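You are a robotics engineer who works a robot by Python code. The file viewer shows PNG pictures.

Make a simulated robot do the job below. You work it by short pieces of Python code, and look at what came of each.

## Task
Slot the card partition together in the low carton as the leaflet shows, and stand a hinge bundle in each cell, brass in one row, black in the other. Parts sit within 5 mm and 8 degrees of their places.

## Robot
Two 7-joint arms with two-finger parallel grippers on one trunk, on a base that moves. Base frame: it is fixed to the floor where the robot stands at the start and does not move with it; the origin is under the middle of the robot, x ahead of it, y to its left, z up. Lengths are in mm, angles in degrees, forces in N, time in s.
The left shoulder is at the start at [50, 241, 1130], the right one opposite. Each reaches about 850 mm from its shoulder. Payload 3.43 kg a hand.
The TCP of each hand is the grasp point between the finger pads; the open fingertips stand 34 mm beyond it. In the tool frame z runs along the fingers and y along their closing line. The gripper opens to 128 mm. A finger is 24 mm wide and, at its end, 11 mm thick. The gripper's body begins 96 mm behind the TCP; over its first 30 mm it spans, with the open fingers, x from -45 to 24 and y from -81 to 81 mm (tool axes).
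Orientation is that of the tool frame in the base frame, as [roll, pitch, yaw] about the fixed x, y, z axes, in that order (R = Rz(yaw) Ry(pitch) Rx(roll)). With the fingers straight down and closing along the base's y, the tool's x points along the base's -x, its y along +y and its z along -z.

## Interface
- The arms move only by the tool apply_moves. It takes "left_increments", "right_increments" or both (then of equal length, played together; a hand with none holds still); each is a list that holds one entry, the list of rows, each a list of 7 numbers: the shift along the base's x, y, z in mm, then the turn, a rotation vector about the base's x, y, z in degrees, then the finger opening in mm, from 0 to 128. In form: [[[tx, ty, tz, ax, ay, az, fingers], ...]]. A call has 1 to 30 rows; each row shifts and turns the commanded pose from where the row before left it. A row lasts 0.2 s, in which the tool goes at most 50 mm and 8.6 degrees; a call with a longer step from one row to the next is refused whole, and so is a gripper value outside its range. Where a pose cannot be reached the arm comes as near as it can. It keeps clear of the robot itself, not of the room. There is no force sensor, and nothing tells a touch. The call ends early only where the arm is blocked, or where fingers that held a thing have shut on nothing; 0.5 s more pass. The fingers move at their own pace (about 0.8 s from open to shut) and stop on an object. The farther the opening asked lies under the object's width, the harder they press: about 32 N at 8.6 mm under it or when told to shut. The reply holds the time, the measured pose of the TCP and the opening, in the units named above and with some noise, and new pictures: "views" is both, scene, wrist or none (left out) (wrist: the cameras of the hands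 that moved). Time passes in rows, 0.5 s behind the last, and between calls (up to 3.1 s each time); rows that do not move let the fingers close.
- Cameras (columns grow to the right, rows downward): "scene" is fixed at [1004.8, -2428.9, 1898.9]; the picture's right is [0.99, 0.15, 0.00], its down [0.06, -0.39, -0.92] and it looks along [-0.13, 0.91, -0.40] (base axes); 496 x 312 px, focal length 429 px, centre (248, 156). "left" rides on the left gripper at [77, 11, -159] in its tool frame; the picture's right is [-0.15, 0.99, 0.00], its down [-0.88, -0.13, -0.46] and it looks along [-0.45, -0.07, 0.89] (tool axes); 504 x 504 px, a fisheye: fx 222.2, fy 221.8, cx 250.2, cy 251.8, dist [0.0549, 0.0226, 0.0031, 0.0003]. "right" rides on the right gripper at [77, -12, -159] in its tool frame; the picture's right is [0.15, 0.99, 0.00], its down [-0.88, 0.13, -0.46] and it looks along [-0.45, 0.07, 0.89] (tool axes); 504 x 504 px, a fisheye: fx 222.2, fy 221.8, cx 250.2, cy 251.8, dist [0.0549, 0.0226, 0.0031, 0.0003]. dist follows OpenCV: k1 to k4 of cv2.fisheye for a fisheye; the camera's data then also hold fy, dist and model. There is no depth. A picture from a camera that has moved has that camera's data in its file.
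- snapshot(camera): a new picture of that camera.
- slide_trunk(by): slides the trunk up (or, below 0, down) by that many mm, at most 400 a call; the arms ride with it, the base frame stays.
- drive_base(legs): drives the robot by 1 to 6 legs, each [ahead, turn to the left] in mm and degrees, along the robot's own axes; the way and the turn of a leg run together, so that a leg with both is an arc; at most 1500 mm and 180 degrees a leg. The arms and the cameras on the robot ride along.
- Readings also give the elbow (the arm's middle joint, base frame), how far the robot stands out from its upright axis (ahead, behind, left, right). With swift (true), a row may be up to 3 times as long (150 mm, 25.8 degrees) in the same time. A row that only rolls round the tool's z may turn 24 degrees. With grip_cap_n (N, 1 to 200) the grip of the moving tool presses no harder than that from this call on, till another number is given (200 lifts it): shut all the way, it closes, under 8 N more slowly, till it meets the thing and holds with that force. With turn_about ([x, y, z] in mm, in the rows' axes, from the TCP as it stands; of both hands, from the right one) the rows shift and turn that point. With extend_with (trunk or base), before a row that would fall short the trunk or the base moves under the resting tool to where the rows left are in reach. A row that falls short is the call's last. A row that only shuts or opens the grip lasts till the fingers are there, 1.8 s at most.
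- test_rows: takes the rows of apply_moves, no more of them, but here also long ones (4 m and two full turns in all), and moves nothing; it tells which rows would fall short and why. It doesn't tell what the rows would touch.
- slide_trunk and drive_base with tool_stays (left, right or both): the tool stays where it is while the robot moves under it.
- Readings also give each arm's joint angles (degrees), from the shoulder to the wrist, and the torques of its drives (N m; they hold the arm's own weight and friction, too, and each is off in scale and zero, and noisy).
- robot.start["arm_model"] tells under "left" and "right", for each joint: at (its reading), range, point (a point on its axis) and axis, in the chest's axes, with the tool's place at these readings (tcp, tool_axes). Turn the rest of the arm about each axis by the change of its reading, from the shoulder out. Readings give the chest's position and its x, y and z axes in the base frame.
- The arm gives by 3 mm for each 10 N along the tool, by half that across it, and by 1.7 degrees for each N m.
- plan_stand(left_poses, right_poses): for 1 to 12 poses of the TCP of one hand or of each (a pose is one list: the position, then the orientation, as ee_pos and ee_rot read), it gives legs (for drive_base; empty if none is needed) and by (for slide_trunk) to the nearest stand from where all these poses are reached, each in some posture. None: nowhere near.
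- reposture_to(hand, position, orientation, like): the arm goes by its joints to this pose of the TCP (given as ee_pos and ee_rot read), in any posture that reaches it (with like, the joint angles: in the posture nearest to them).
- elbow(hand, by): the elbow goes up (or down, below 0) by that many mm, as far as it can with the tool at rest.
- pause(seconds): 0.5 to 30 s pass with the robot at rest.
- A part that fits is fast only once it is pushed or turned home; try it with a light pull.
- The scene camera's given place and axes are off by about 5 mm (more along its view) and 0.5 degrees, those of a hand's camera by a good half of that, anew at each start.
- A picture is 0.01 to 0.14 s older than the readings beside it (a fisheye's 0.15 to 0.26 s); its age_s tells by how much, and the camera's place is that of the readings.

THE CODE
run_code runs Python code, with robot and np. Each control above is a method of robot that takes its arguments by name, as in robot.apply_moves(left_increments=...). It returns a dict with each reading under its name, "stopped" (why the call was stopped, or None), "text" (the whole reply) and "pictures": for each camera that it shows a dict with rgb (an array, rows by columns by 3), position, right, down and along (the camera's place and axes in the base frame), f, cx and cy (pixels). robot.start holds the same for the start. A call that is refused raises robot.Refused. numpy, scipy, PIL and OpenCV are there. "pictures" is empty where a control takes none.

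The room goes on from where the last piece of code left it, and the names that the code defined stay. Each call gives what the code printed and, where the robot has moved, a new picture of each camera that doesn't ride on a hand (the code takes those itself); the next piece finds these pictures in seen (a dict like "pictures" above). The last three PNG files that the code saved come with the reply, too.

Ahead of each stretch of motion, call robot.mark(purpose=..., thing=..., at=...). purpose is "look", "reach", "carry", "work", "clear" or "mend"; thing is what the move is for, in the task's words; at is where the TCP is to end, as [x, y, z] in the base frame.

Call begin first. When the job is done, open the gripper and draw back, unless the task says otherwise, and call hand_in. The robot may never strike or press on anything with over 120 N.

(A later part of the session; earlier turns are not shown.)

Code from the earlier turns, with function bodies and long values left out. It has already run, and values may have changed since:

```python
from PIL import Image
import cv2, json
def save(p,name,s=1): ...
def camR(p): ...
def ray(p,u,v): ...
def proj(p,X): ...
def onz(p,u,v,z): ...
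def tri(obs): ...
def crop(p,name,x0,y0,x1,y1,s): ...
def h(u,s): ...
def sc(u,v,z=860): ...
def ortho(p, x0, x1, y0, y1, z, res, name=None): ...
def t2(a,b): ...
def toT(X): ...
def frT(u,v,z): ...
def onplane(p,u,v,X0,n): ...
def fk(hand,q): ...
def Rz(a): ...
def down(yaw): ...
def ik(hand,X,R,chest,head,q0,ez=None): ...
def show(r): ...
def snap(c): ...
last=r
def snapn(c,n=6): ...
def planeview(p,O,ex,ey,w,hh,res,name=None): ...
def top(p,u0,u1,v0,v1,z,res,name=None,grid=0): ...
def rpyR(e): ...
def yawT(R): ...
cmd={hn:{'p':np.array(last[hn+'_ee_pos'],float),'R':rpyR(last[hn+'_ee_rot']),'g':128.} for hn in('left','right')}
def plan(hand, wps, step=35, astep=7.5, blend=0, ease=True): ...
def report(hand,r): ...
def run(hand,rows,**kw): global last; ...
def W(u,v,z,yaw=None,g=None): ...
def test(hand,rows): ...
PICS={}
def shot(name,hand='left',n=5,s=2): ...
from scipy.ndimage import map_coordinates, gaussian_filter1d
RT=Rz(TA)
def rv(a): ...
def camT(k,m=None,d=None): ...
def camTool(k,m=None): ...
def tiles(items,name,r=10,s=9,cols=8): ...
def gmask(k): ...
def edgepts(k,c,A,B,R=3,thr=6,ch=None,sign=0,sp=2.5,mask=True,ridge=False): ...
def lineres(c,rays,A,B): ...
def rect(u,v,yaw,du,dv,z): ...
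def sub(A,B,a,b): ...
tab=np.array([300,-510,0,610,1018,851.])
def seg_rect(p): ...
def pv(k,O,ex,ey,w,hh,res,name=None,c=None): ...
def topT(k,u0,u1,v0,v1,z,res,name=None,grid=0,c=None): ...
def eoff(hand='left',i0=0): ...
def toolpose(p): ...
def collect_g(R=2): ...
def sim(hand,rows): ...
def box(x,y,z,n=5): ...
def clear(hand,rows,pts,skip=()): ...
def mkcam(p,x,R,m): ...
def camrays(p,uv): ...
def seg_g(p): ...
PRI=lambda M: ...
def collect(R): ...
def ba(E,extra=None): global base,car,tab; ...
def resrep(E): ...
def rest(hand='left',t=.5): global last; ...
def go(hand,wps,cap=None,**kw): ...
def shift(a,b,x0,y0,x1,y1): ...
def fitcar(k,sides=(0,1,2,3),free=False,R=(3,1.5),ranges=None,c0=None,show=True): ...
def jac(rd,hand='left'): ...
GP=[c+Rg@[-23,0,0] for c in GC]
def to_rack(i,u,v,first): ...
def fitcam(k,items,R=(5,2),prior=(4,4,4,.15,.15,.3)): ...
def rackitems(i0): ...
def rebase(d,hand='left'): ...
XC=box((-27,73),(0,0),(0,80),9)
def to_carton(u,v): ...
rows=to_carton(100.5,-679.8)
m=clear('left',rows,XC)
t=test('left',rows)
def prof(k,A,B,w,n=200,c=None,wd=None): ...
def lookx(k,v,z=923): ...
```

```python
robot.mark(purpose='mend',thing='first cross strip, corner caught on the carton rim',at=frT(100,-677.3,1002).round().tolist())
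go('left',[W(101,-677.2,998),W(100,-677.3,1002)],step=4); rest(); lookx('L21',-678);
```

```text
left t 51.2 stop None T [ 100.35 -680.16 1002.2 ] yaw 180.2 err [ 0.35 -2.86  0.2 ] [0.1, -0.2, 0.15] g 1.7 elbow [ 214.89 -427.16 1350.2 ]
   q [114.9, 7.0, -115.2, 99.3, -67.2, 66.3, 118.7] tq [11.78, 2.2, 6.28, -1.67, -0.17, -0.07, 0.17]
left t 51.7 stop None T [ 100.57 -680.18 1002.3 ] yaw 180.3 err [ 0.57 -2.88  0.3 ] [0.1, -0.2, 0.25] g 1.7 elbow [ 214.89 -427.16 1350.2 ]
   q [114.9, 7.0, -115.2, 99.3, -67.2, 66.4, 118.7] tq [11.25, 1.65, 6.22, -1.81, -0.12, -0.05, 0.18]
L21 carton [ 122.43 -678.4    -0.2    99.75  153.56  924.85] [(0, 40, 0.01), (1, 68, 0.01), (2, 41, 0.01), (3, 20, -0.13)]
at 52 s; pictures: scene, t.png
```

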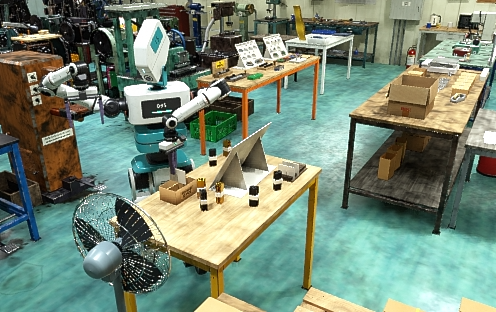

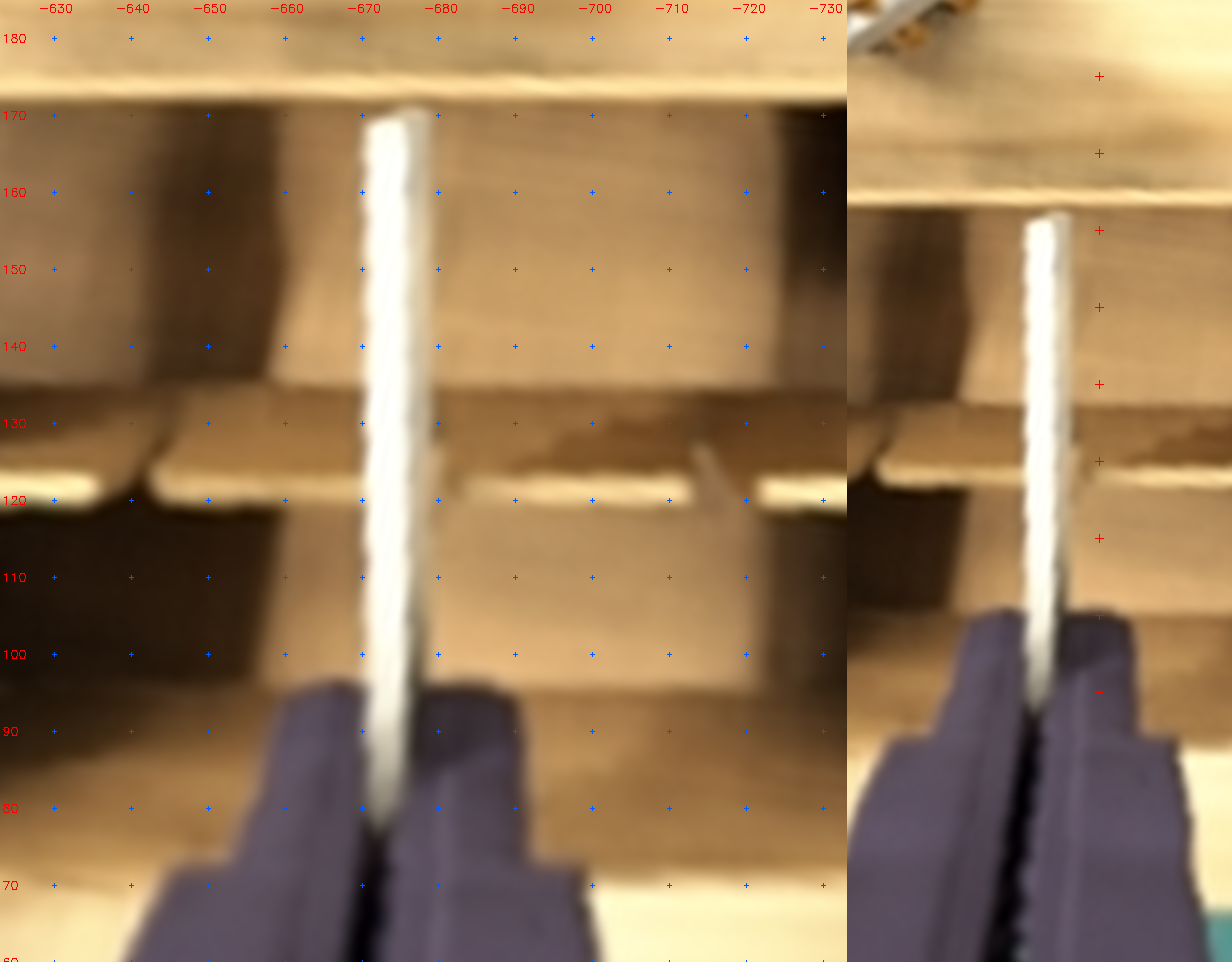

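```python
XB=np.array([21.8,0,77.5])   # bottom centre of the held cross strip, tool frame
def WX(u,v,z,tilt=0,yaw=180,g=None):
    R=rv([0,-tilt,0])@down(yaw); p=np.array([u,v,z])-R@XB
    return (frT(*p),RT@R,g)
robot.mark(purpose='carry',thing='first cross strip into the middle slot',at=frT(100,-678,929).round().tolist())
go('left',[WX(123.3,-677.8,927,4,179.9),WX(123.3,-677.8,919.5,4,179.9),WX(121,-677.8,919,4,179.9)],step=[4,4,2],astep=2)
lookx('L22',-678);
```

```text
left t 53.3 stop None T [  94.48 -680.12  994.5 ] yaw 179.9 err [ 0.64 -2.36 -0.29] [0.09, -0.3, 0.01] g 1.7 elbow [ 201.6  -440.74 1359.  ]
   q [116.1, 3.6, -116.5, 100.6, -70.1, 65.6, 123.2] tq [10.64, 1.67, 6.11, -2.24, -0.16, 0.03, 0.16]
L22 carton [ 120.1  -678.03   -0.05   99.75  153.56  923.69] [(0, 40, -0.02), (1, 69, 0.03), (2, 42, -0.0), (3, 22, 0.16)]
at 53 s; pictures: scene, t.png
```

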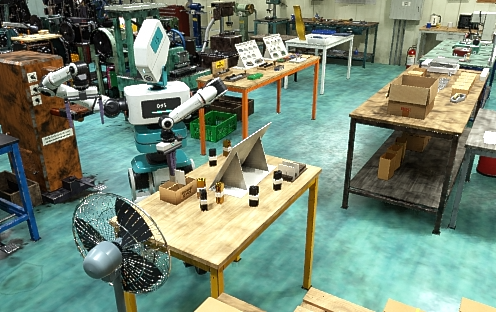

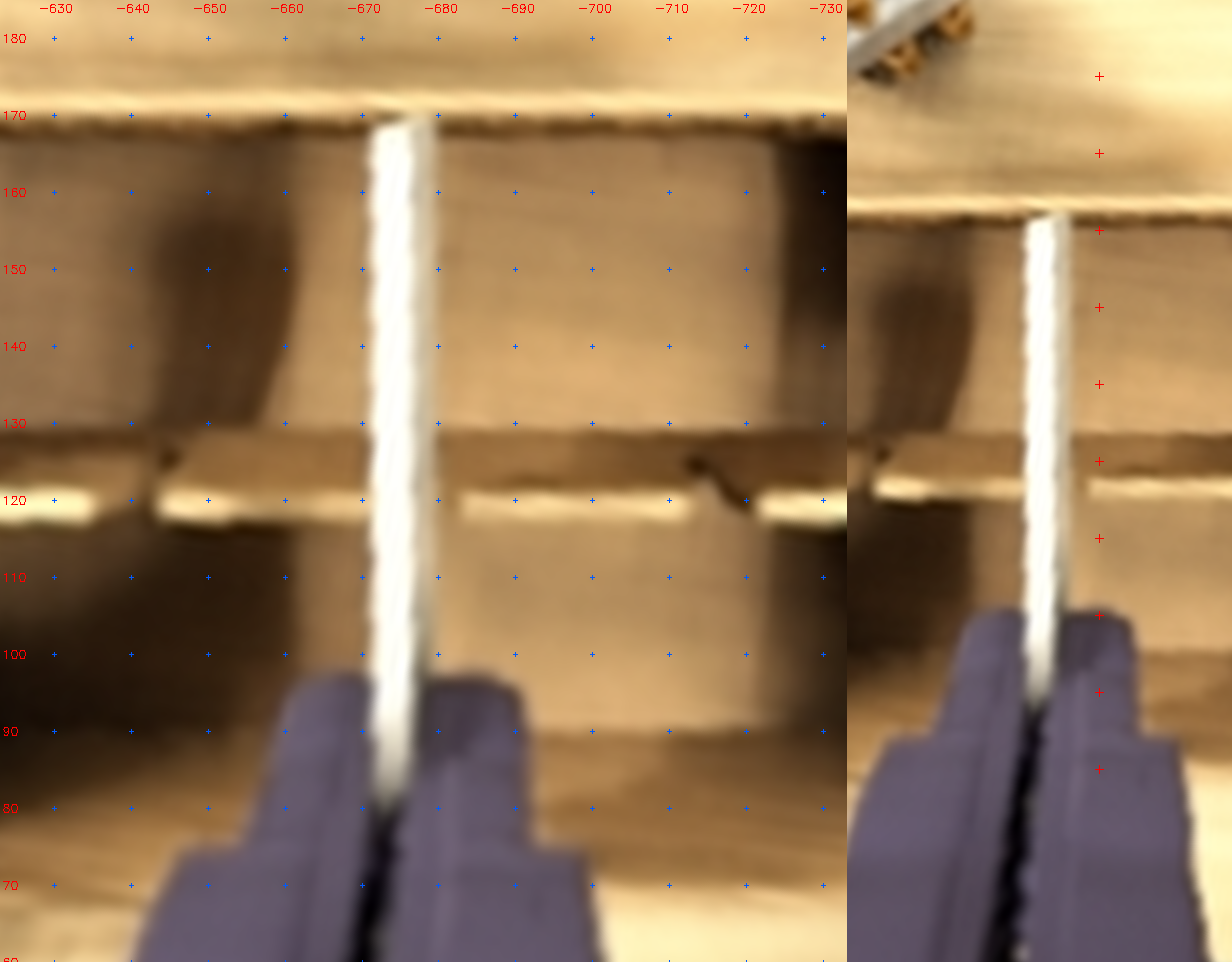

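```python
rest(); lookx('L23',-678)
def tabref(k):
    c=camT(k); T_=seg_rect(tab); o=[]
    for i in(3,2):
        e=edgepts(k,c,*sub(*T_[i],.02,.98),R=5,thr=10,ch=[1,0,-1],sp=4)
        X=np.array([onz(c,*x,tab[5]) for x in e]); o.append(np.median(X[:,0 if i==3 else 1]) if len(X) else np.nan)
    return np.array(o)
def texshift(k0,k1,box_=(185,290,-800,-660)):
    A=cv2.cvtColor(topT(k0,*box_,848,.5),cv2.COLOR_RGB2GRAY).astype(np.float32); B=cv2.cvtColor(topT(k1,*box_,848,.5),cv2.COLOR_RGB2GRAY).astype(np.float32)
    A-=cv2.GaussianBlur(A,(0,0),8); B-=cv2.GaussianBlur(B,(0,0),8)
    w=np.array([[1,0,15],[0,1,15]],np.float32); cc,w=cv2.findTransformECC(A[15:-15,15:-15],B,w,cv2.MOTION_TRANSLATION,(3,100,1e-6),None,3); return -(w[::-1,2]-15)*.5,round(cc,2)
for k in['L18','L19','L21','L22','L23']: print(k,tabref(k),texshift('L18',k,(60,230,-900,-800)))
```

```text
left t 53.8 stop None T [  94.52 -680.21  994.5 ] yaw 179.9 err [ 0.67 -2.45 -0.29] [-0.01, -0.2, -0.0] g 1.7 elbow [ 201.6  -440.74 1359.  ]
   q [116.1, 3.6, -116.5, 100.6, -70.1, 65.6, 123.2] tq [10.84, 2.49, 6.18, -1.91, -0.13, -0.03, 0.15]
L23 carton [ 121.81 -677.84    0.09   99.75  153.56  924.49] [(0, 39, 0.1), (1, 69, 0.01), (2, 42, -0.01), (3, 20, 0.12)]
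L18 [   -3.26 -1017.69] (array([ 0.  , -0.01], dtype=float32), 1.0)
L19 [   -3.47 -1015.7 ] (array([0.23, 1.19], dtype=float32), 0.97)
L21 [   -4.37 -1017.54] (array([-1.07, -0.59], dtype=float32), 0.98)
L22 [   -6.39 -1016.26] (array([-2.81,  0.31], dtype=float32), 0.97)
L23 [   -5.07 -1016.88] (array([-0.91,  0.15], dtype=float32), 0.98)
at 54 s; pictures: scene, t.png
```

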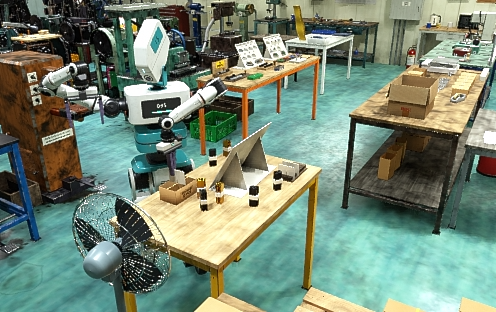

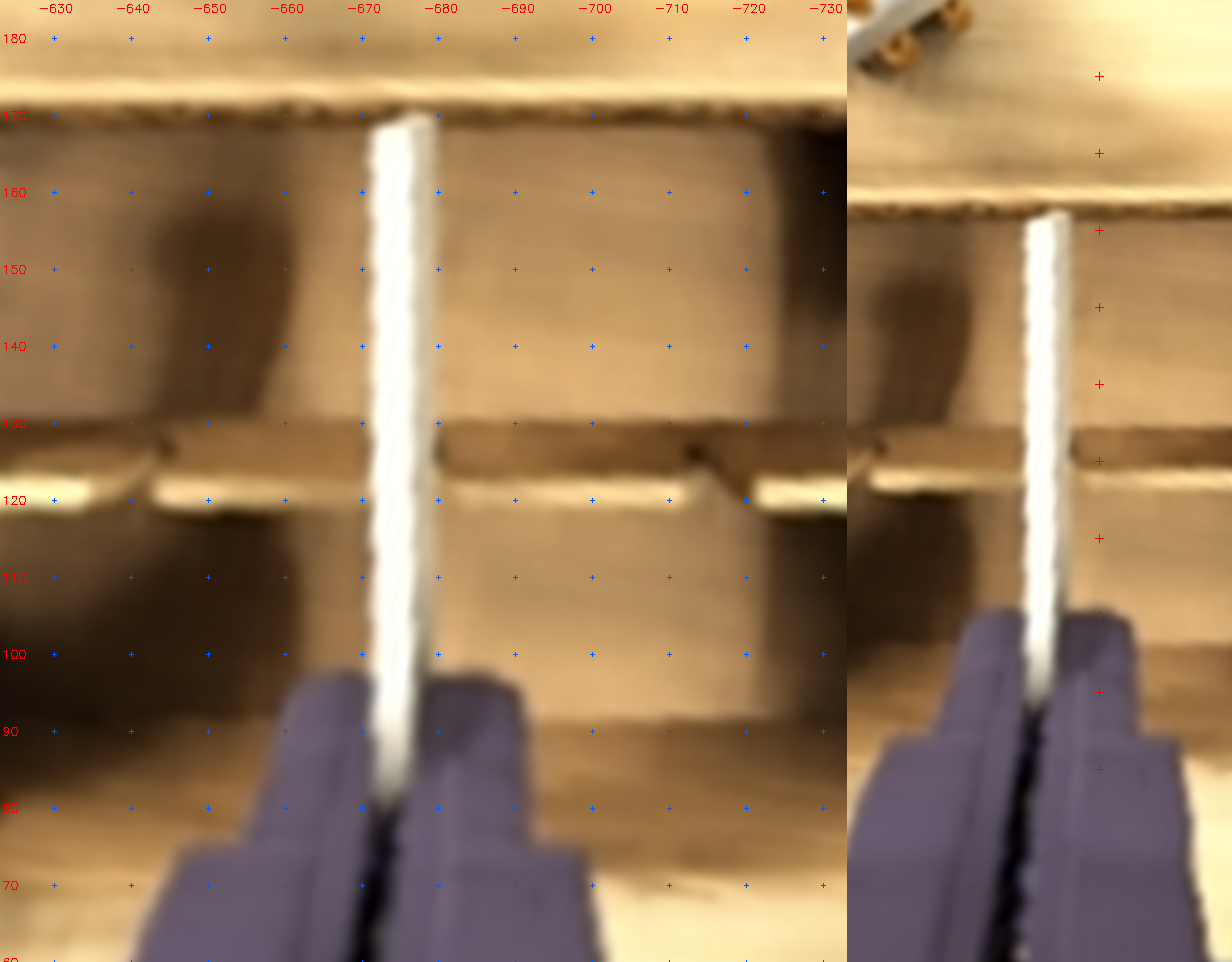

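```python
go('left',[WX(120.8,-677.8,913,3.2,180),WX(121.2,-677.8,905,0,180)],step=2.5,astep=1.2); rest(); lookx('L24',-678);
```

```text
left t 55.6 stop None T [  98.24 -681.59  982.3 ] yaw 179.9 err [-1.16 -3.79 -0.2 ] [0.1, -0.1, -0.1] g 1.7 elbow [ 215.65 -436.49 1340.8 ]
   q [112.8, 5.8, -116.6, 98.9, -69.0, 64.4, 119.3] tq [11.03, 1.91, 6.62, -1.89, -0.02, 0.04, 0.11]
left t 56.1 stop None T [  98.32 -681.77  982.4 ] yaw 179.9 err [-1.08 -3.97 -0.1 ] [0.1, -0.1, -0.1] g 1.7 elbow [ 215.65 -436.49 1340.8 ]
   q [112.8, 5.7, -116.6, 98.8, -69.0, 64.5, 119.3] tq [11.73, 1.24, 6.28, -1.64, -0.13, -0.02, 0.15]
L24 carton [ 122.69 -677.02    0.3    99.75  153.56  925.17] [(0, 43, -0.0), (1, 74, -0.03), (2, 44, 0.05), (3, 16, -0.14)]
at 56 s; pictures: scene, t.png
```

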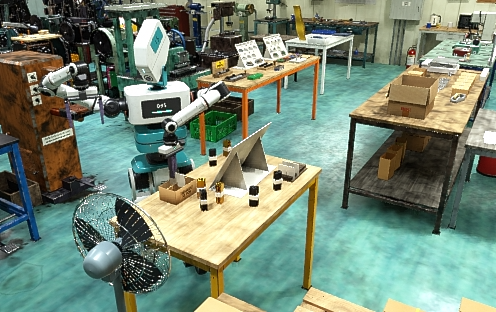

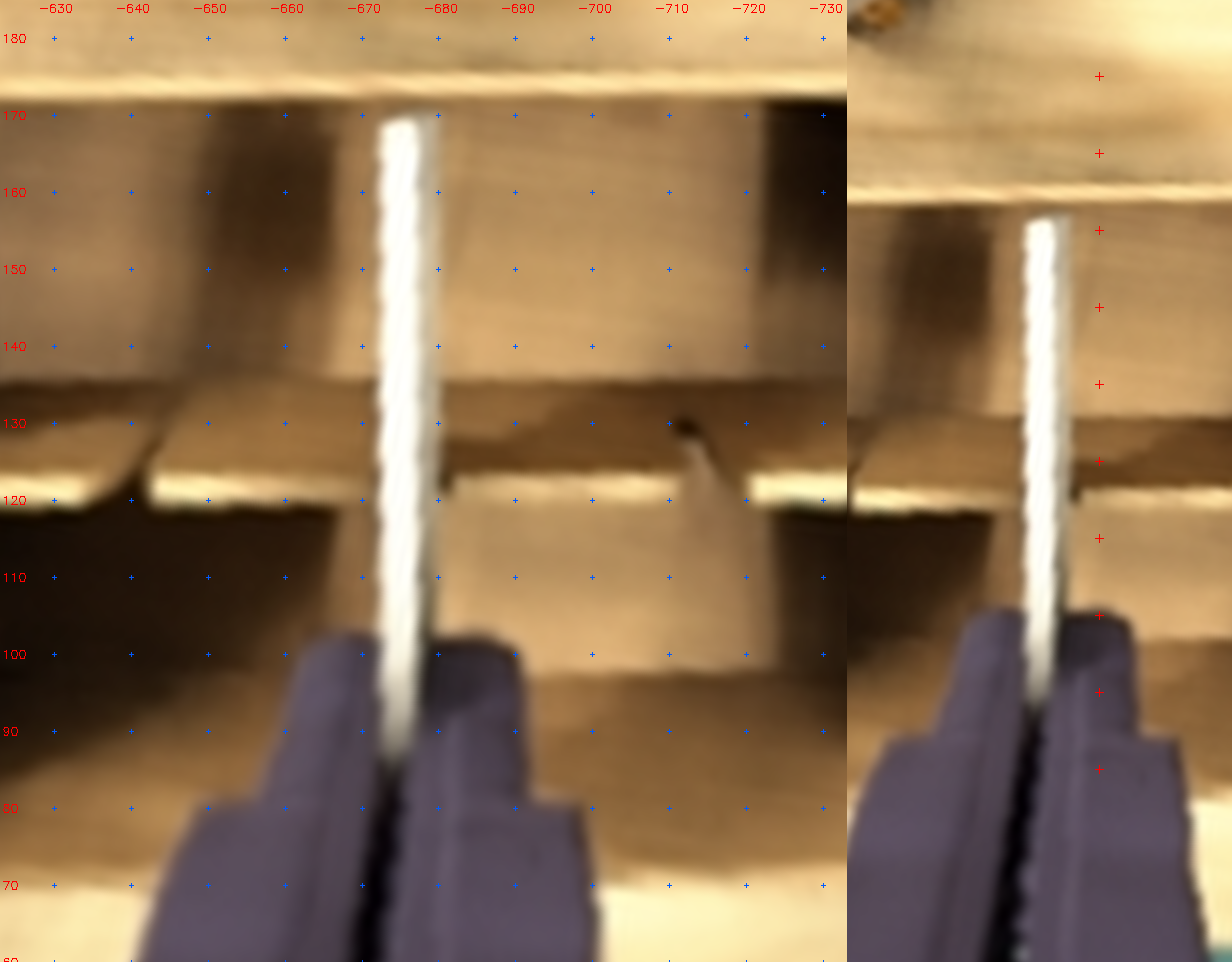

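```python
go('left',[WX(122,-677.2,890,0,180.2),WX(122,-677.2,872,0,180.2)],step=[6,4]); rest(); lookx('L25',-678);
```

```text
left t 58.3 stop None T [ 101.83 -680.84  949.  ] yaw 180.4 err [ 1.63 -3.57 -0.5 ] [0.2, -0.2, 0.2] g 1.7 elbow [ 221.16 -441.88 1326.  ]
   q [109.6, 4.9, -119.5, 98.3, -72.2, 61.3, 120.5] tq [11.24, 1.63, 6.18, -1.46, -0.15, 0.0, 0.18]
left t 58.8 stop None T [ 101.83 -680.84  948.9 ] yaw 180.4 err [ 1.63 -3.57 -0.6 ] [0.2, -0.2, 0.2] g 1.7 elbow [ 221.16 -441.88 1326.  ]
   q [109.6, 4.9, -119.5, 98.2, -72.2, 61.3, 120.5] tq [11.53, 1.24, 6.23, -1.49, -0.11, -0.01, 0.15]
L25 carton [ 121.43 -677.48    0.01   99.75  153.55  925.08] [(0, 48, 0.08), (1, 87, 0.03), (2, 50, -0.01), (3, 19, -0.37)]
at 59 s; pictures: scene, t.png
```

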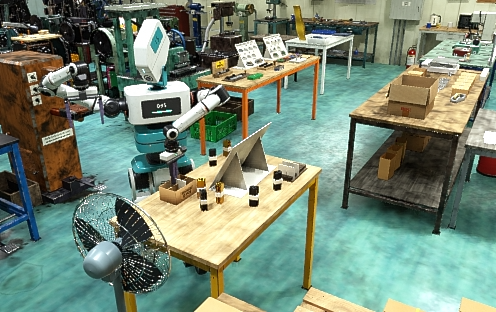

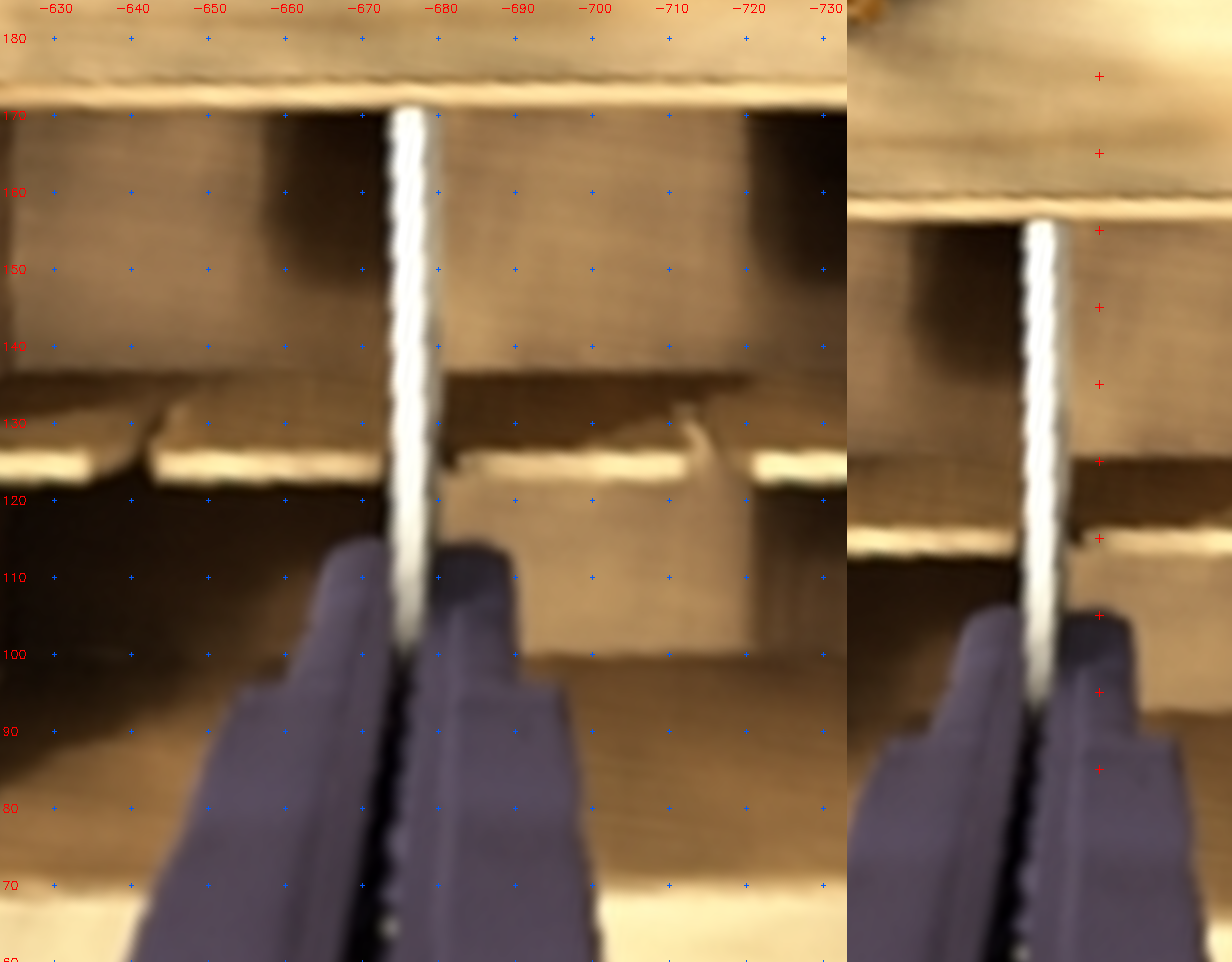

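```python
robot.mark(purpose='work',thing='press the first cross strip home',at=frT(99,-677.3,928).round().tolist())
go('left',[WX(121,-677.3,868,0,180.1),WX(121,-677.3,850,0,180.1)],step=4); rest(); lookx('L26',-678);
```

```text
left t 60.5 stop None T [  98.38 -680.88  927.9 ] yaw 180.4 err [-0.82 -3.54  0.4 ] [0.2, -0.2, 0.3] g 1.7 elbow [ 215.55 -447.91 1313.  ]
   q [107.6, 3.8, -121.1, 97.8, -74.3, 59.4, 121.7] tq [10.62, 0.68, 5.54, -1.22, -0.23, -0.06, 0.19]
left t 61.0 stop None T [  98.38 -680.88  927.9 ] yaw 180.4 err [-0.82 -3.54  0.4 ] [0.2, -0.3, 0.3] g 1.7 elbow [ 215.55 -447.91 1313.  ]
   q [107.6, 3.8, -121.1, 97.8, -74.3, 59.4, 121.7] tq [10.63, 1.32, 5.57, -0.98, -0.12, -0.14, 0.19]
L26 carton [ 122.48 -677.96   -0.14   99.75  153.55  922.7 ] [(0, 51, 0.16), (1, 97, -0.04), (2, 55, 0.08), (3, 20, -0.23)]
at 61 s; pictures: scene, t.png
```

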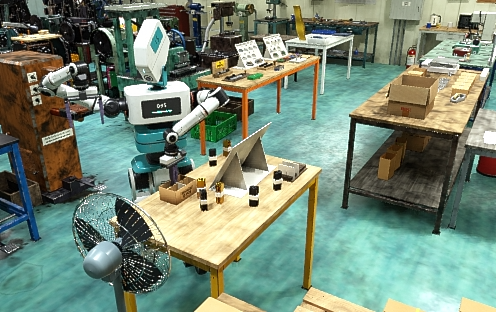

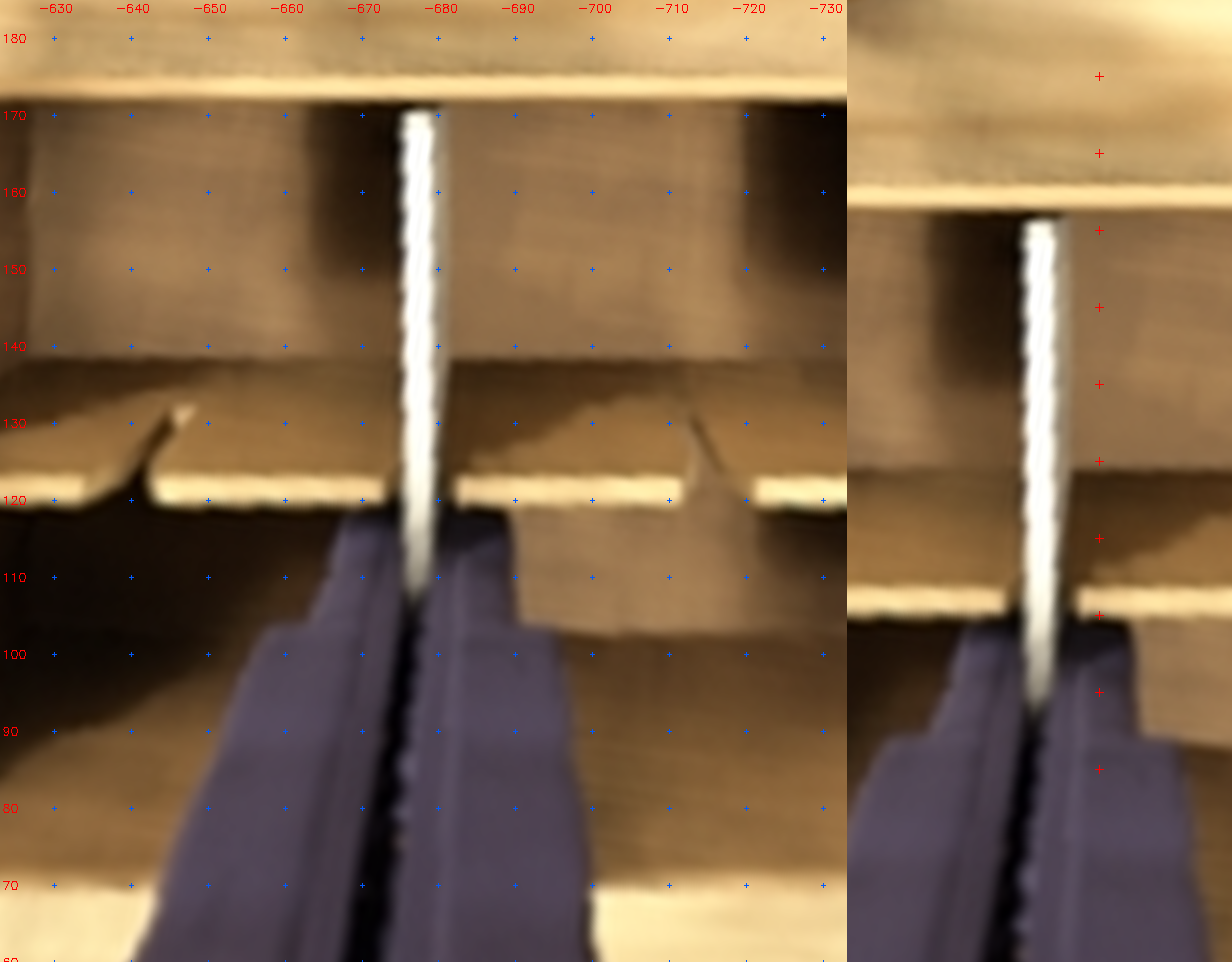

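```python
go('left',[WX(121,-677.3,847,0,180.1)],step=3); shot('L27',s=0); par=fitcar('L27')
```

```text
left t 61.4 stop None T [  98.31 -681.23  927.8 ] yaw 180.5 err [-0.89 -3.89  3.3 ] [0.3, -0.2, 0.4] g 1.7 elbow [ 213.6  -450.25 1313.  ]
   q [107.4, 3.6, -121.1, 97.4, -74.1, 59.7, 121.5] tq [8.45, 0.38, 4.09, -1.37, -0.58, -0.6, 0.16]
L27 carton [ 122.47 -677.93   -0.13   99.75  153.55  919.71] [(0, 52, 0.16), (1, 97, -0.02), (2, 55, 0.09), (3, 23, -0.27)]
at 61 s; pictures: scene
```

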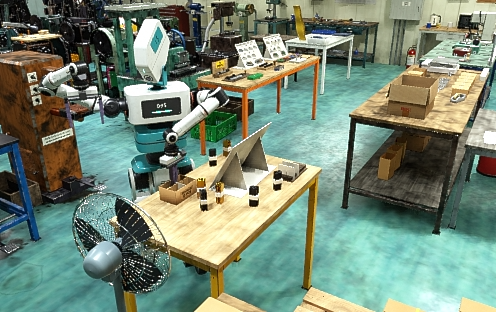

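```python
def release_card(up=4.3):
    p=toT(cmd['left']['p'])
    robot.mark(purpose='clear',thing='cross strip',at=frT(p[0],p[1],1000).round().tolist())
    run('left',[[0,0,up,0,0,0,0],[0,0,0,0,0,0,16],[0,0,0,0,0,0,16],[0,0,10,0,0,0,16],[0,0,18,0,0,0,16],[0,0,22,0,0,0,16]])
def fetch(i,name):
    p=GP[i]; q=toT(cmd['left']['p'])
    rows=plan('left',[W(q[0]+5,q[1]+5,1020,180,20),W(215,-555,1168,180,24),W(385,-340,1205,181,24),W(p[0],p[1]-15,1130,181.07,24),W(p[0],p[1],1000,181.07,24),W(p[0],p[1],932,181.07,24)],step=[30,45,45,45,36,18],blend=1.5)
    m=clear('left',rows,np.zeros((1,3)),skip=['brass2']); t=test('left',rows[:30])
    assert m>28 and 'every row' in t['text']
    robot.mark(purpose='reach',thing=name,at=frT(p[0],p[1],932).round().tolist())
    run('left',rows); rest()
def cardintool(k,z):
    c=camTool(k); e=edgepts(k,c,[15,0,z],[68,0,z],R=7,thr=4,ch=[0,0,1],ridge=True,sp=3,mask=False); X=np.array([onz(c,*x,z) for x in e])
    b,a=np.polyfit(X[:,0],X[:,1],1); print('card y at x=22: %.2f yaw %.2f'%(a+22*b,np.degrees(b)))
    im=pv(k,[100,-40,z],[0,1,0],[-1,0,0],160,140,.15,c=c).copy()
    for x in range(-30,100,10):
        cv2.drawMarker(im,(int(48/.15),int(round((100-x)/.15))),(255,0,0),cv2.MARKER_CROSS,8,1); cv2.putText(im,str(x),(int(50/.15),int((100-x)/.15)+4),0,.4,(255,0,0),1)
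    Image.fromarray(im).save('c.png'); return a+22*b,np.degrees(b)
release_card(); fetch(1,'second cross strip'); shot('L28',s=0); d=fitcam('L28',rackitems(1)); cardintool('L28',932+d[2]-927.07)
```

```text
left t 63.6 stop None T [  98.79 -678.75  979.8 ] yaw 179.9 err [-0.41 -1.42  1.  ] [0.2, -0.1, -0.2] g 15.6 elbow [ 217.58 -434.38 1337.8 ]
   q [112.4, 6.1, -116.7, 99.2, -69.7, 64.5, 119.5] tq [11.4, 1.67, 6.47, -1.59, -0.06, 0.07, 0.09]
rows 25 {'leaf': 42, 'black4': 90}
every row is in reach
left t 69.1 stop None T [ 467.8  -180.78  931.8 ] yaw 180.9 err [-1.17 -2.77 -0.2 ] [-0.0, -0.0, -0.17] g 24.6 elbow [ 199.65  -60.33 1240.  ]
   q [108.4, 83.0, -123.0, 76.0, -84.2, 76.1, 29.1] tq [6.75, -3.62, 6.97, -0.49, -0.16, 0.03, 0.13]
left t 69.6 stop None T [ 467.84 -180.87  932.1 ] yaw 180.9 err [-1.13 -2.86  0.1 ] [0.0, -0.1, -0.17] g 24.6 elbow [ 199.65  -60.33 1240.  ]
   q [108.4, 83.0, -123.0, 76.0, -84.2, 76.1, 29.1] tq [6.64, -3.79, 6.98, -0.27, -0.1, -0.05, 0.13]
L28 d [-0.8   0.87  0.46 -0.23 -0.   -0.28] [0.33 0.13 0.31 0.08 0.14 0.07] [(15, -0.22), (31, 0.07), (30, -0.09), (36, 0.1), (28, -0.34)]
card y at x=22: -0.21 yaw -1.71
at 70 s; pictures: scene, c.png
```

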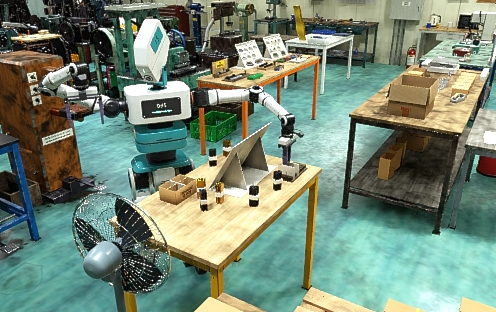

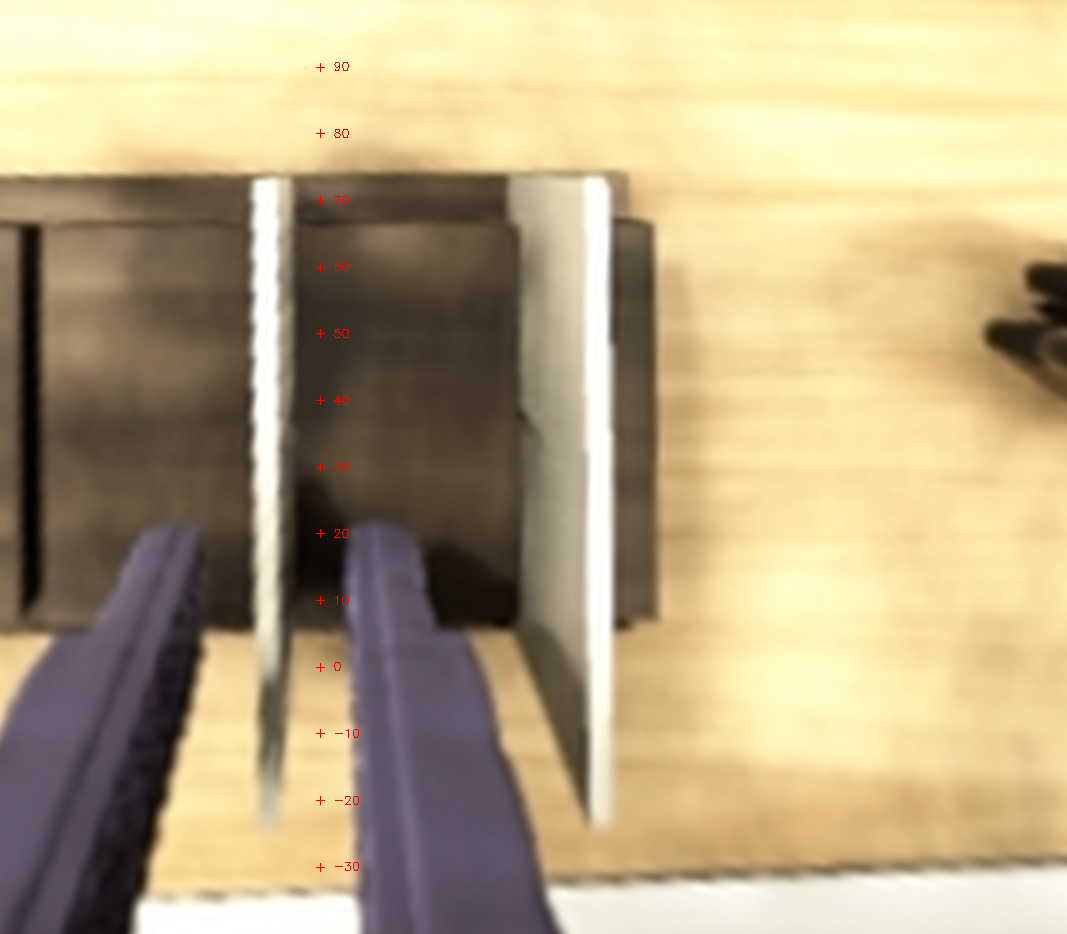

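```python
run('left',[[0]*7]*2)
XB=np.array([23.7,0,75.4])
def to_carton2(u,v):
    p=toT(cmd['left']['p'])
    return plan('left',[W(p[0],p[1],p[2]+36),W(p[0]+2,p[1]-5,1040),W(455,min(p[1]-70,-230),1200),W(375,-385,1252,180),W(195,-565,1215),WX(u+10,v+10,1000,3),WX(u,v,930,4)],step=[12,30,44,44,44,42,26],blend=1.5)
def carry_card(u,v,name):
    rows=to_carton2(u,v); m=clear('left',rows,XC); t=test('left',rows[:30])
    assert m>22 and 'every row' in t['text']
    robot.mark(purpose='carry',thing=name,at=frT(98,v,927).round().tolist())
    run('left',rows); rest()
carry_card(123.5,-638.3,'second cross strip into the left slot'); lookx('L29',-650);
```

```text
left t 70.6 stop None T [ 467.8  -180.78  932.1 ] yaw 180.9 err [-1.17 -2.77  0.1 ] [0.0, -0.1, -0.17] g 1.7 elbow [ 199.65  -60.33 1240.  ]
   q [108.4, 83.0, -123.0, 76.0, -84.2, 76.1, 29.1] tq [6.39, -4.28, 6.76, -0.3, -0.09, -0.04, 0.16]
rows 28 {'leaf': 35, 'brass2': 30, 'black4': 92}
every row is in reach
left t 76.6 stop None T [  93.9  -642.97 1002.9 ] yaw 179.9 err [-0.7  -4.67 -0.66] [0.2, 0.2, -0.09] g 1.7 elbow [ 212.83 -411.87 1375.2 ]
   q [119.2, 9.2, -117.0, 109.7, -70.4, 64.2, 125.5] tq [10.9, 2.39, 5.54, -1.71, -0.14, -0.06, 0.16]
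left t 77.1 stop None T [  94.32 -642.68 1003.2 ] yaw 179.9 err [-0.28 -4.38 -0.36] [0.2, 0.2, -0.09] g 1.7 elbow [ 214.24 -410.31 1372.9 ]
   q [119.3, 9.2, -117.0, 109.7, -70.4, 64.3, 125.5] tq [10.82, 1.94, 5.96, -2.02, -0.18, 0.05, 0.15]
L29 carton [ 122.75 -677.63    0.56   99.75  153.56  924.51] [(0, 34, -0.01), (1, 64, 0.01), (2, 40, -0.0), (3, 29, 0.11)]
at 77 s; pictures: scene, t.png
```

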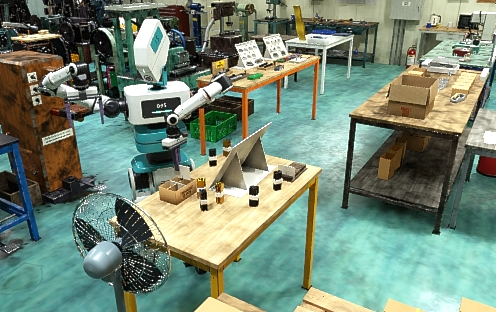

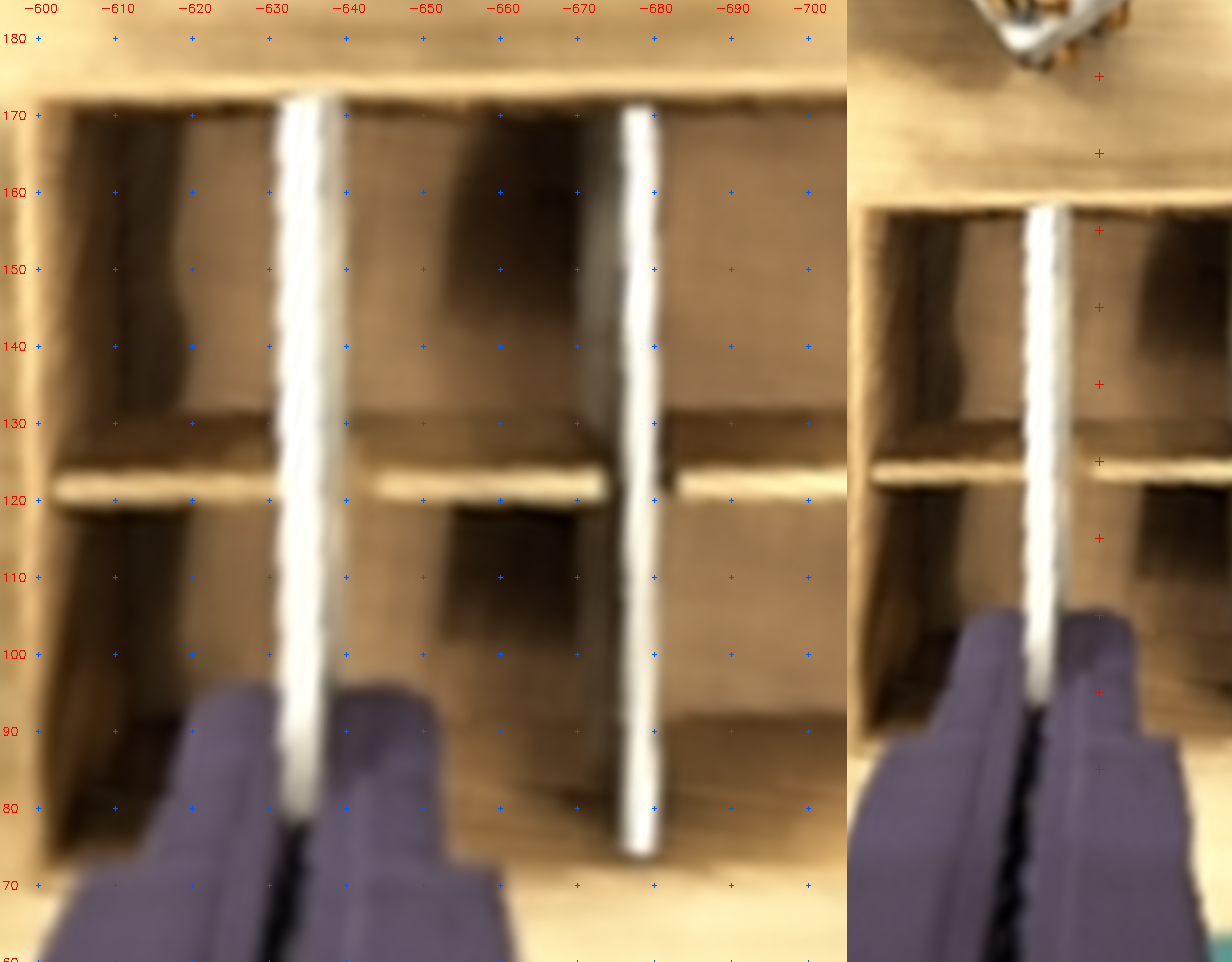

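```python
v=-639.0
go('left',[WX(123.2,v,921.5,4,180.4),WX(121,v,920.5,4,180.4),WX(121,v,911,3,180.4)],step=[4,1.5,2.5],astep=1.2); rest(); lookx('L30',-650);
```

```text
left t 79.2 stop None T [  92.48 -642.16  986.7 ] yaw 180.3 err [-0.91 -2.99  1.64] [0.12, -0.4, -0.09] g 1.7 elbow [ 215.08 -419.06 1364.3 ]
   q [117.6, 8.7, -118.5, 110.0, -72.5, 62.2, 127.0] tq [10.4, 1.29, 5.67, -1.66, -0.23, -0.02, 0.19]
left t 79.7 stop None T [  92.57 -642.12  986.7 ] yaw 180.3 err [-0.82 -2.95  1.64] [0.02, -0.4, -0.1] g 1.7 elbow [ 215.08 -419.06 1364.3 ]
   q [117.6, 8.7, -118.5, 110.0, -72.5, 62.2, 127.0] tq [10.66, 1.7, 6.0, -1.51, -0.16, 0.01, 0.16]
L30 carton [ 121.73 -678.11    0.47   99.75  153.56  922.94] [(0, 35, -0.01), (1, 71, -0.0), (2, 40, -0.0), (3, 31, -0.01)]
at 80 s; pictures: scene, t.png
```

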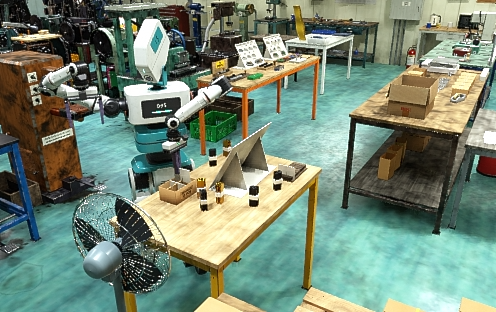

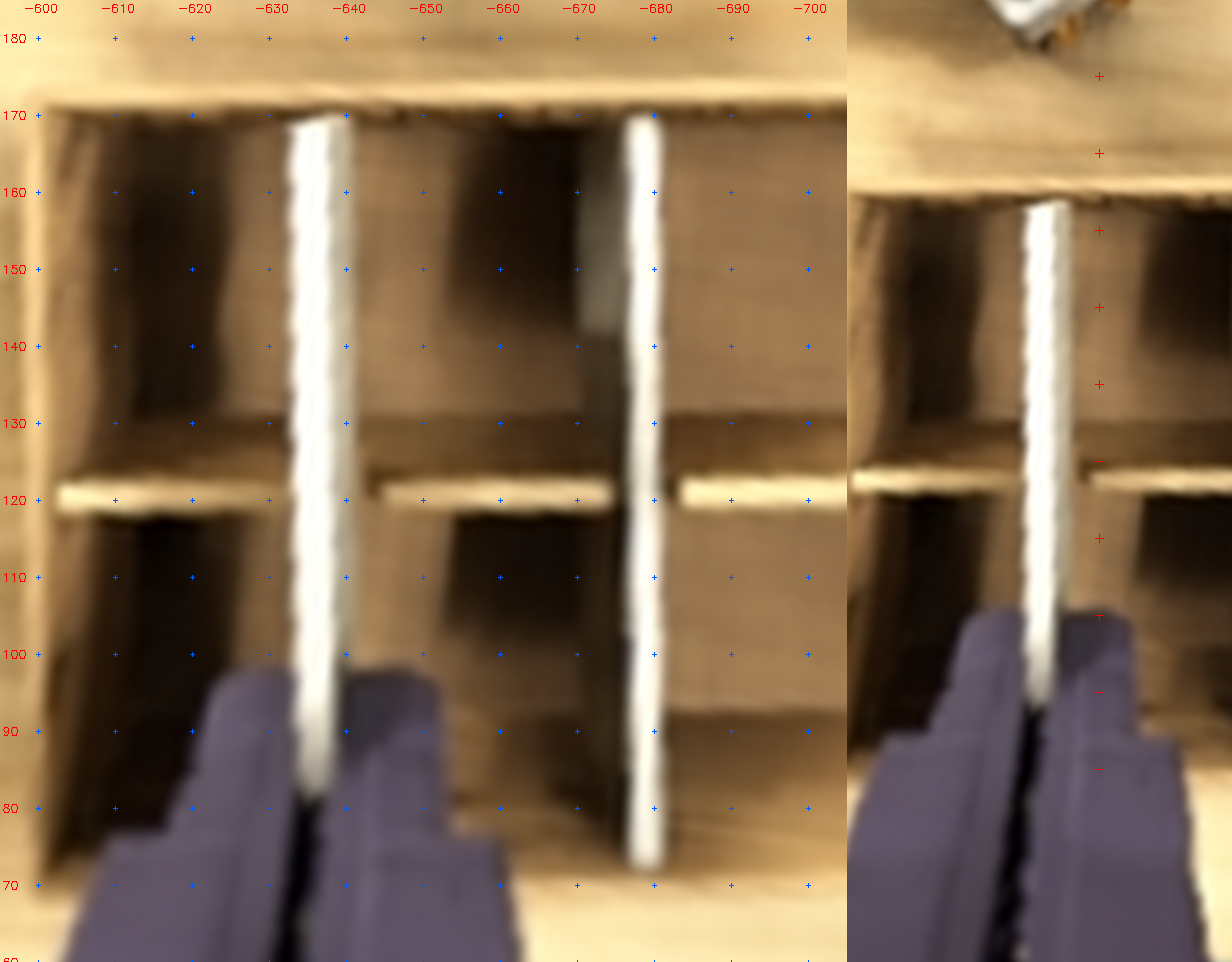

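```python
v=-639.2
go('left',[WX(121.1,v,902,0,180.4),WX(121.1,v,890,0,180.4),WX(121.1,v,873,0,180.4)],step=[3,5,4],astep=1.2)
if last['left_joint torques'][0]>9.3:
    robot.mark(purpose='work',thing='press the second cross strip home',at=frT(97.4,v,925).round().tolist())
    go('left',[WX(121.1,v,848,0,180.4)],step=4)
rest(); lookx('L31',-650);
```

```text
left t 82.8 stop None T [  97.63 -642.82  948.8 ] yaw 180.0 err [ 0.23 -3.45  0.4 ] [0.2, 0.0, -0.4] g 1.7 elbow [ 226.79 -419.58 1337.7 ]
   q [112.1, 9.3, -121.2, 107.7, -74.8, 58.9, 124.7] tq [11.38, 1.86, 5.8, -1.03, -0.18, -0.08, 0.15]
left t 84.7 stop None T [  96.26 -641.87  927.4 ] yaw 180.0 err [-1.14 -2.51  4.  ] [0.3, -0.1, -0.4] g 1.7 elbow [ 228.39 -425.74 1328.2 ]
   q [109.9, 8.2, -123.1, 107.1, -77.3, 56.9, 125.9] tq [8.27, -0.11, 3.74, -0.84, -0.43, -0.37, 0.21]
left t 85.2 stop None T [  96.21 -642.    927.4 ] yaw 180.0 err [-1.19 -2.64  4.  ] [0.3, -0.1, -0.4] g 1.7 elbow [ 228.39 -425.74 1328.2 ]
   q [109.9, 8.2, -123.1, 107.1, -77.3, 57.0, 125.9] tq [8.3, 0.62, 3.86, -0.79, -0.35, -0.4, 0.14]
L31 carton [ 122.34 -679.09    0.63   99.75  153.55  919.59] [(0, 44, 0.08), (1, 96, 0.0), (2, 54, 0.05), (3, 36, -0.03)]
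at 85 s; pictures: scene, t.png
```

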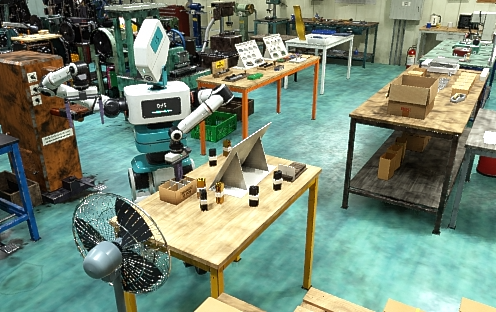

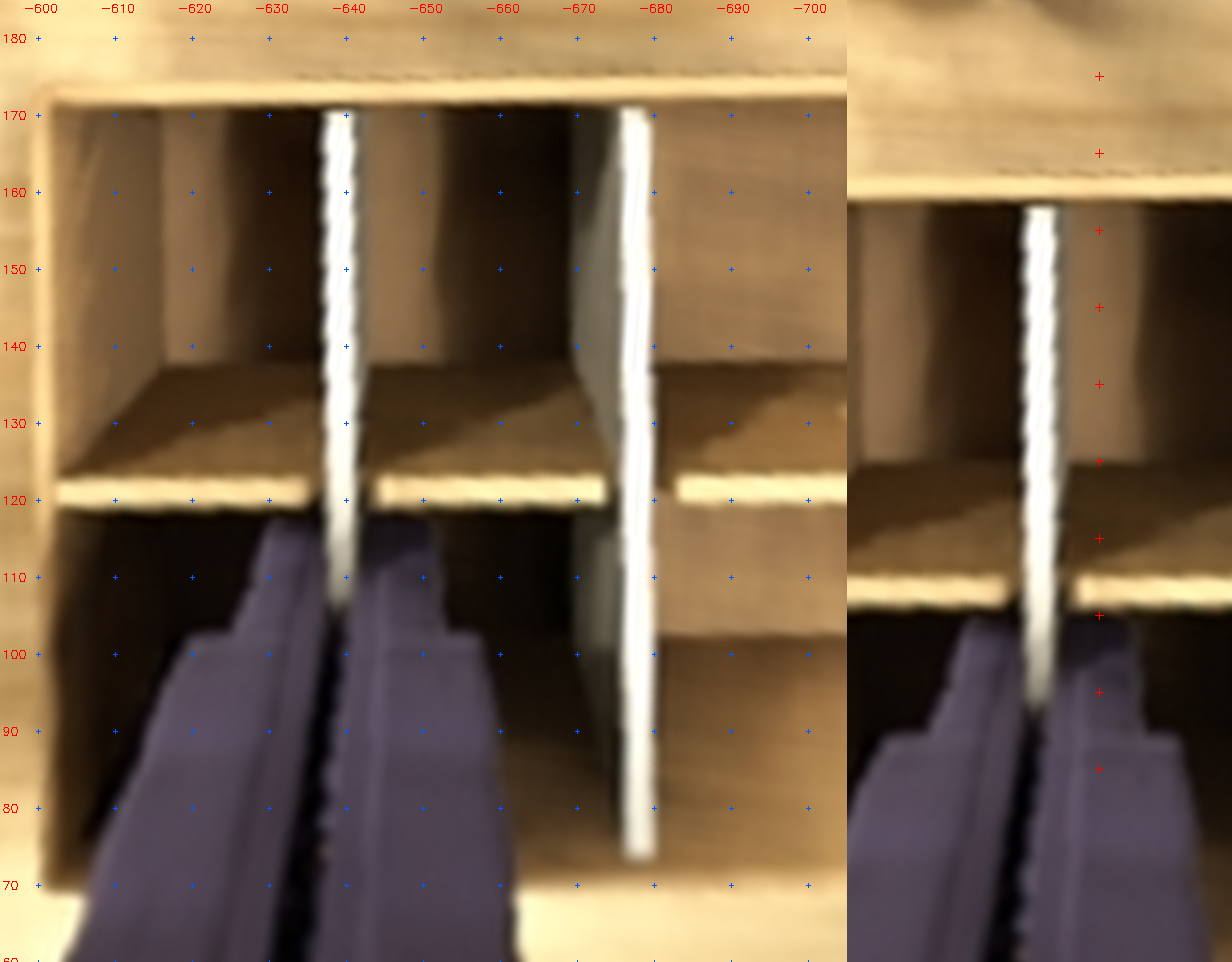

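```python
release_card(3.8); fetch(2,'third cross strip'); shot('L32'); d=fitcam('L32',rackitems(2)); cardintool('L32',932+d[2]-927.07)
```

```text
left t 87.1 stop None T [  97.25 -643.2   976.3 ] yaw 180.1 err [-0.15 -3.83 -0.9 ] [0.2, -0.2, -0.3] g 15.8 elbow [ 225.15 -412.03 1348.6 ]
   q [114.7, 10.6, -118.4, 108.2, -71.8, 62.0, 123.6] tq [10.59, 1.25, 6.26, -1.5, -0.04, 0.07, 0.12]
rows 24 {'leaf': 42, 'black4': 62}
every row is in reach
left t 92.3 stop None T [ 468.85 -230.96  933.2 ] yaw 181.1 err [-1.06 -2.96  1.2 ] [0.1, -0.1, 0.03] g 23.8 elbow [ 218.26  -80.73 1247.1 ]
   q [108.9, 77.5, -125.1, 78.0, -82.6, 74.6, 35.9] tq [7.93, -3.45, 7.02, -0.11, -0.21, -0.1, 0.18]
left t 92.8 stop None T [ 468.89 -231.05  933.6 ] yaw 181.0 err [-1.02 -3.06  1.6 ] [0.1, -0.2, -0.07] g 23.8 elbow [ 218.26  -80.73 1247.1 ]
   q [109.0, 77.6, -125.0, 78.1, -82.6, 74.6, 35.9] tq [7.85, -3.62, 6.89, -0.35, -0.12, -0.05, 0.17]
L32 d [-1.2  -0.56  3.44  0.03 -0.02 -0.05] [0.34 0.17 0.36 0.07 0.14 0.08] [(29, 0.0), (29, 0.01), (42, 0.02), (24, 0.01)]
card y at x=22: 0.45 yaw -1.93
at 93 s; pictures: scene, L32.png, c.png
```

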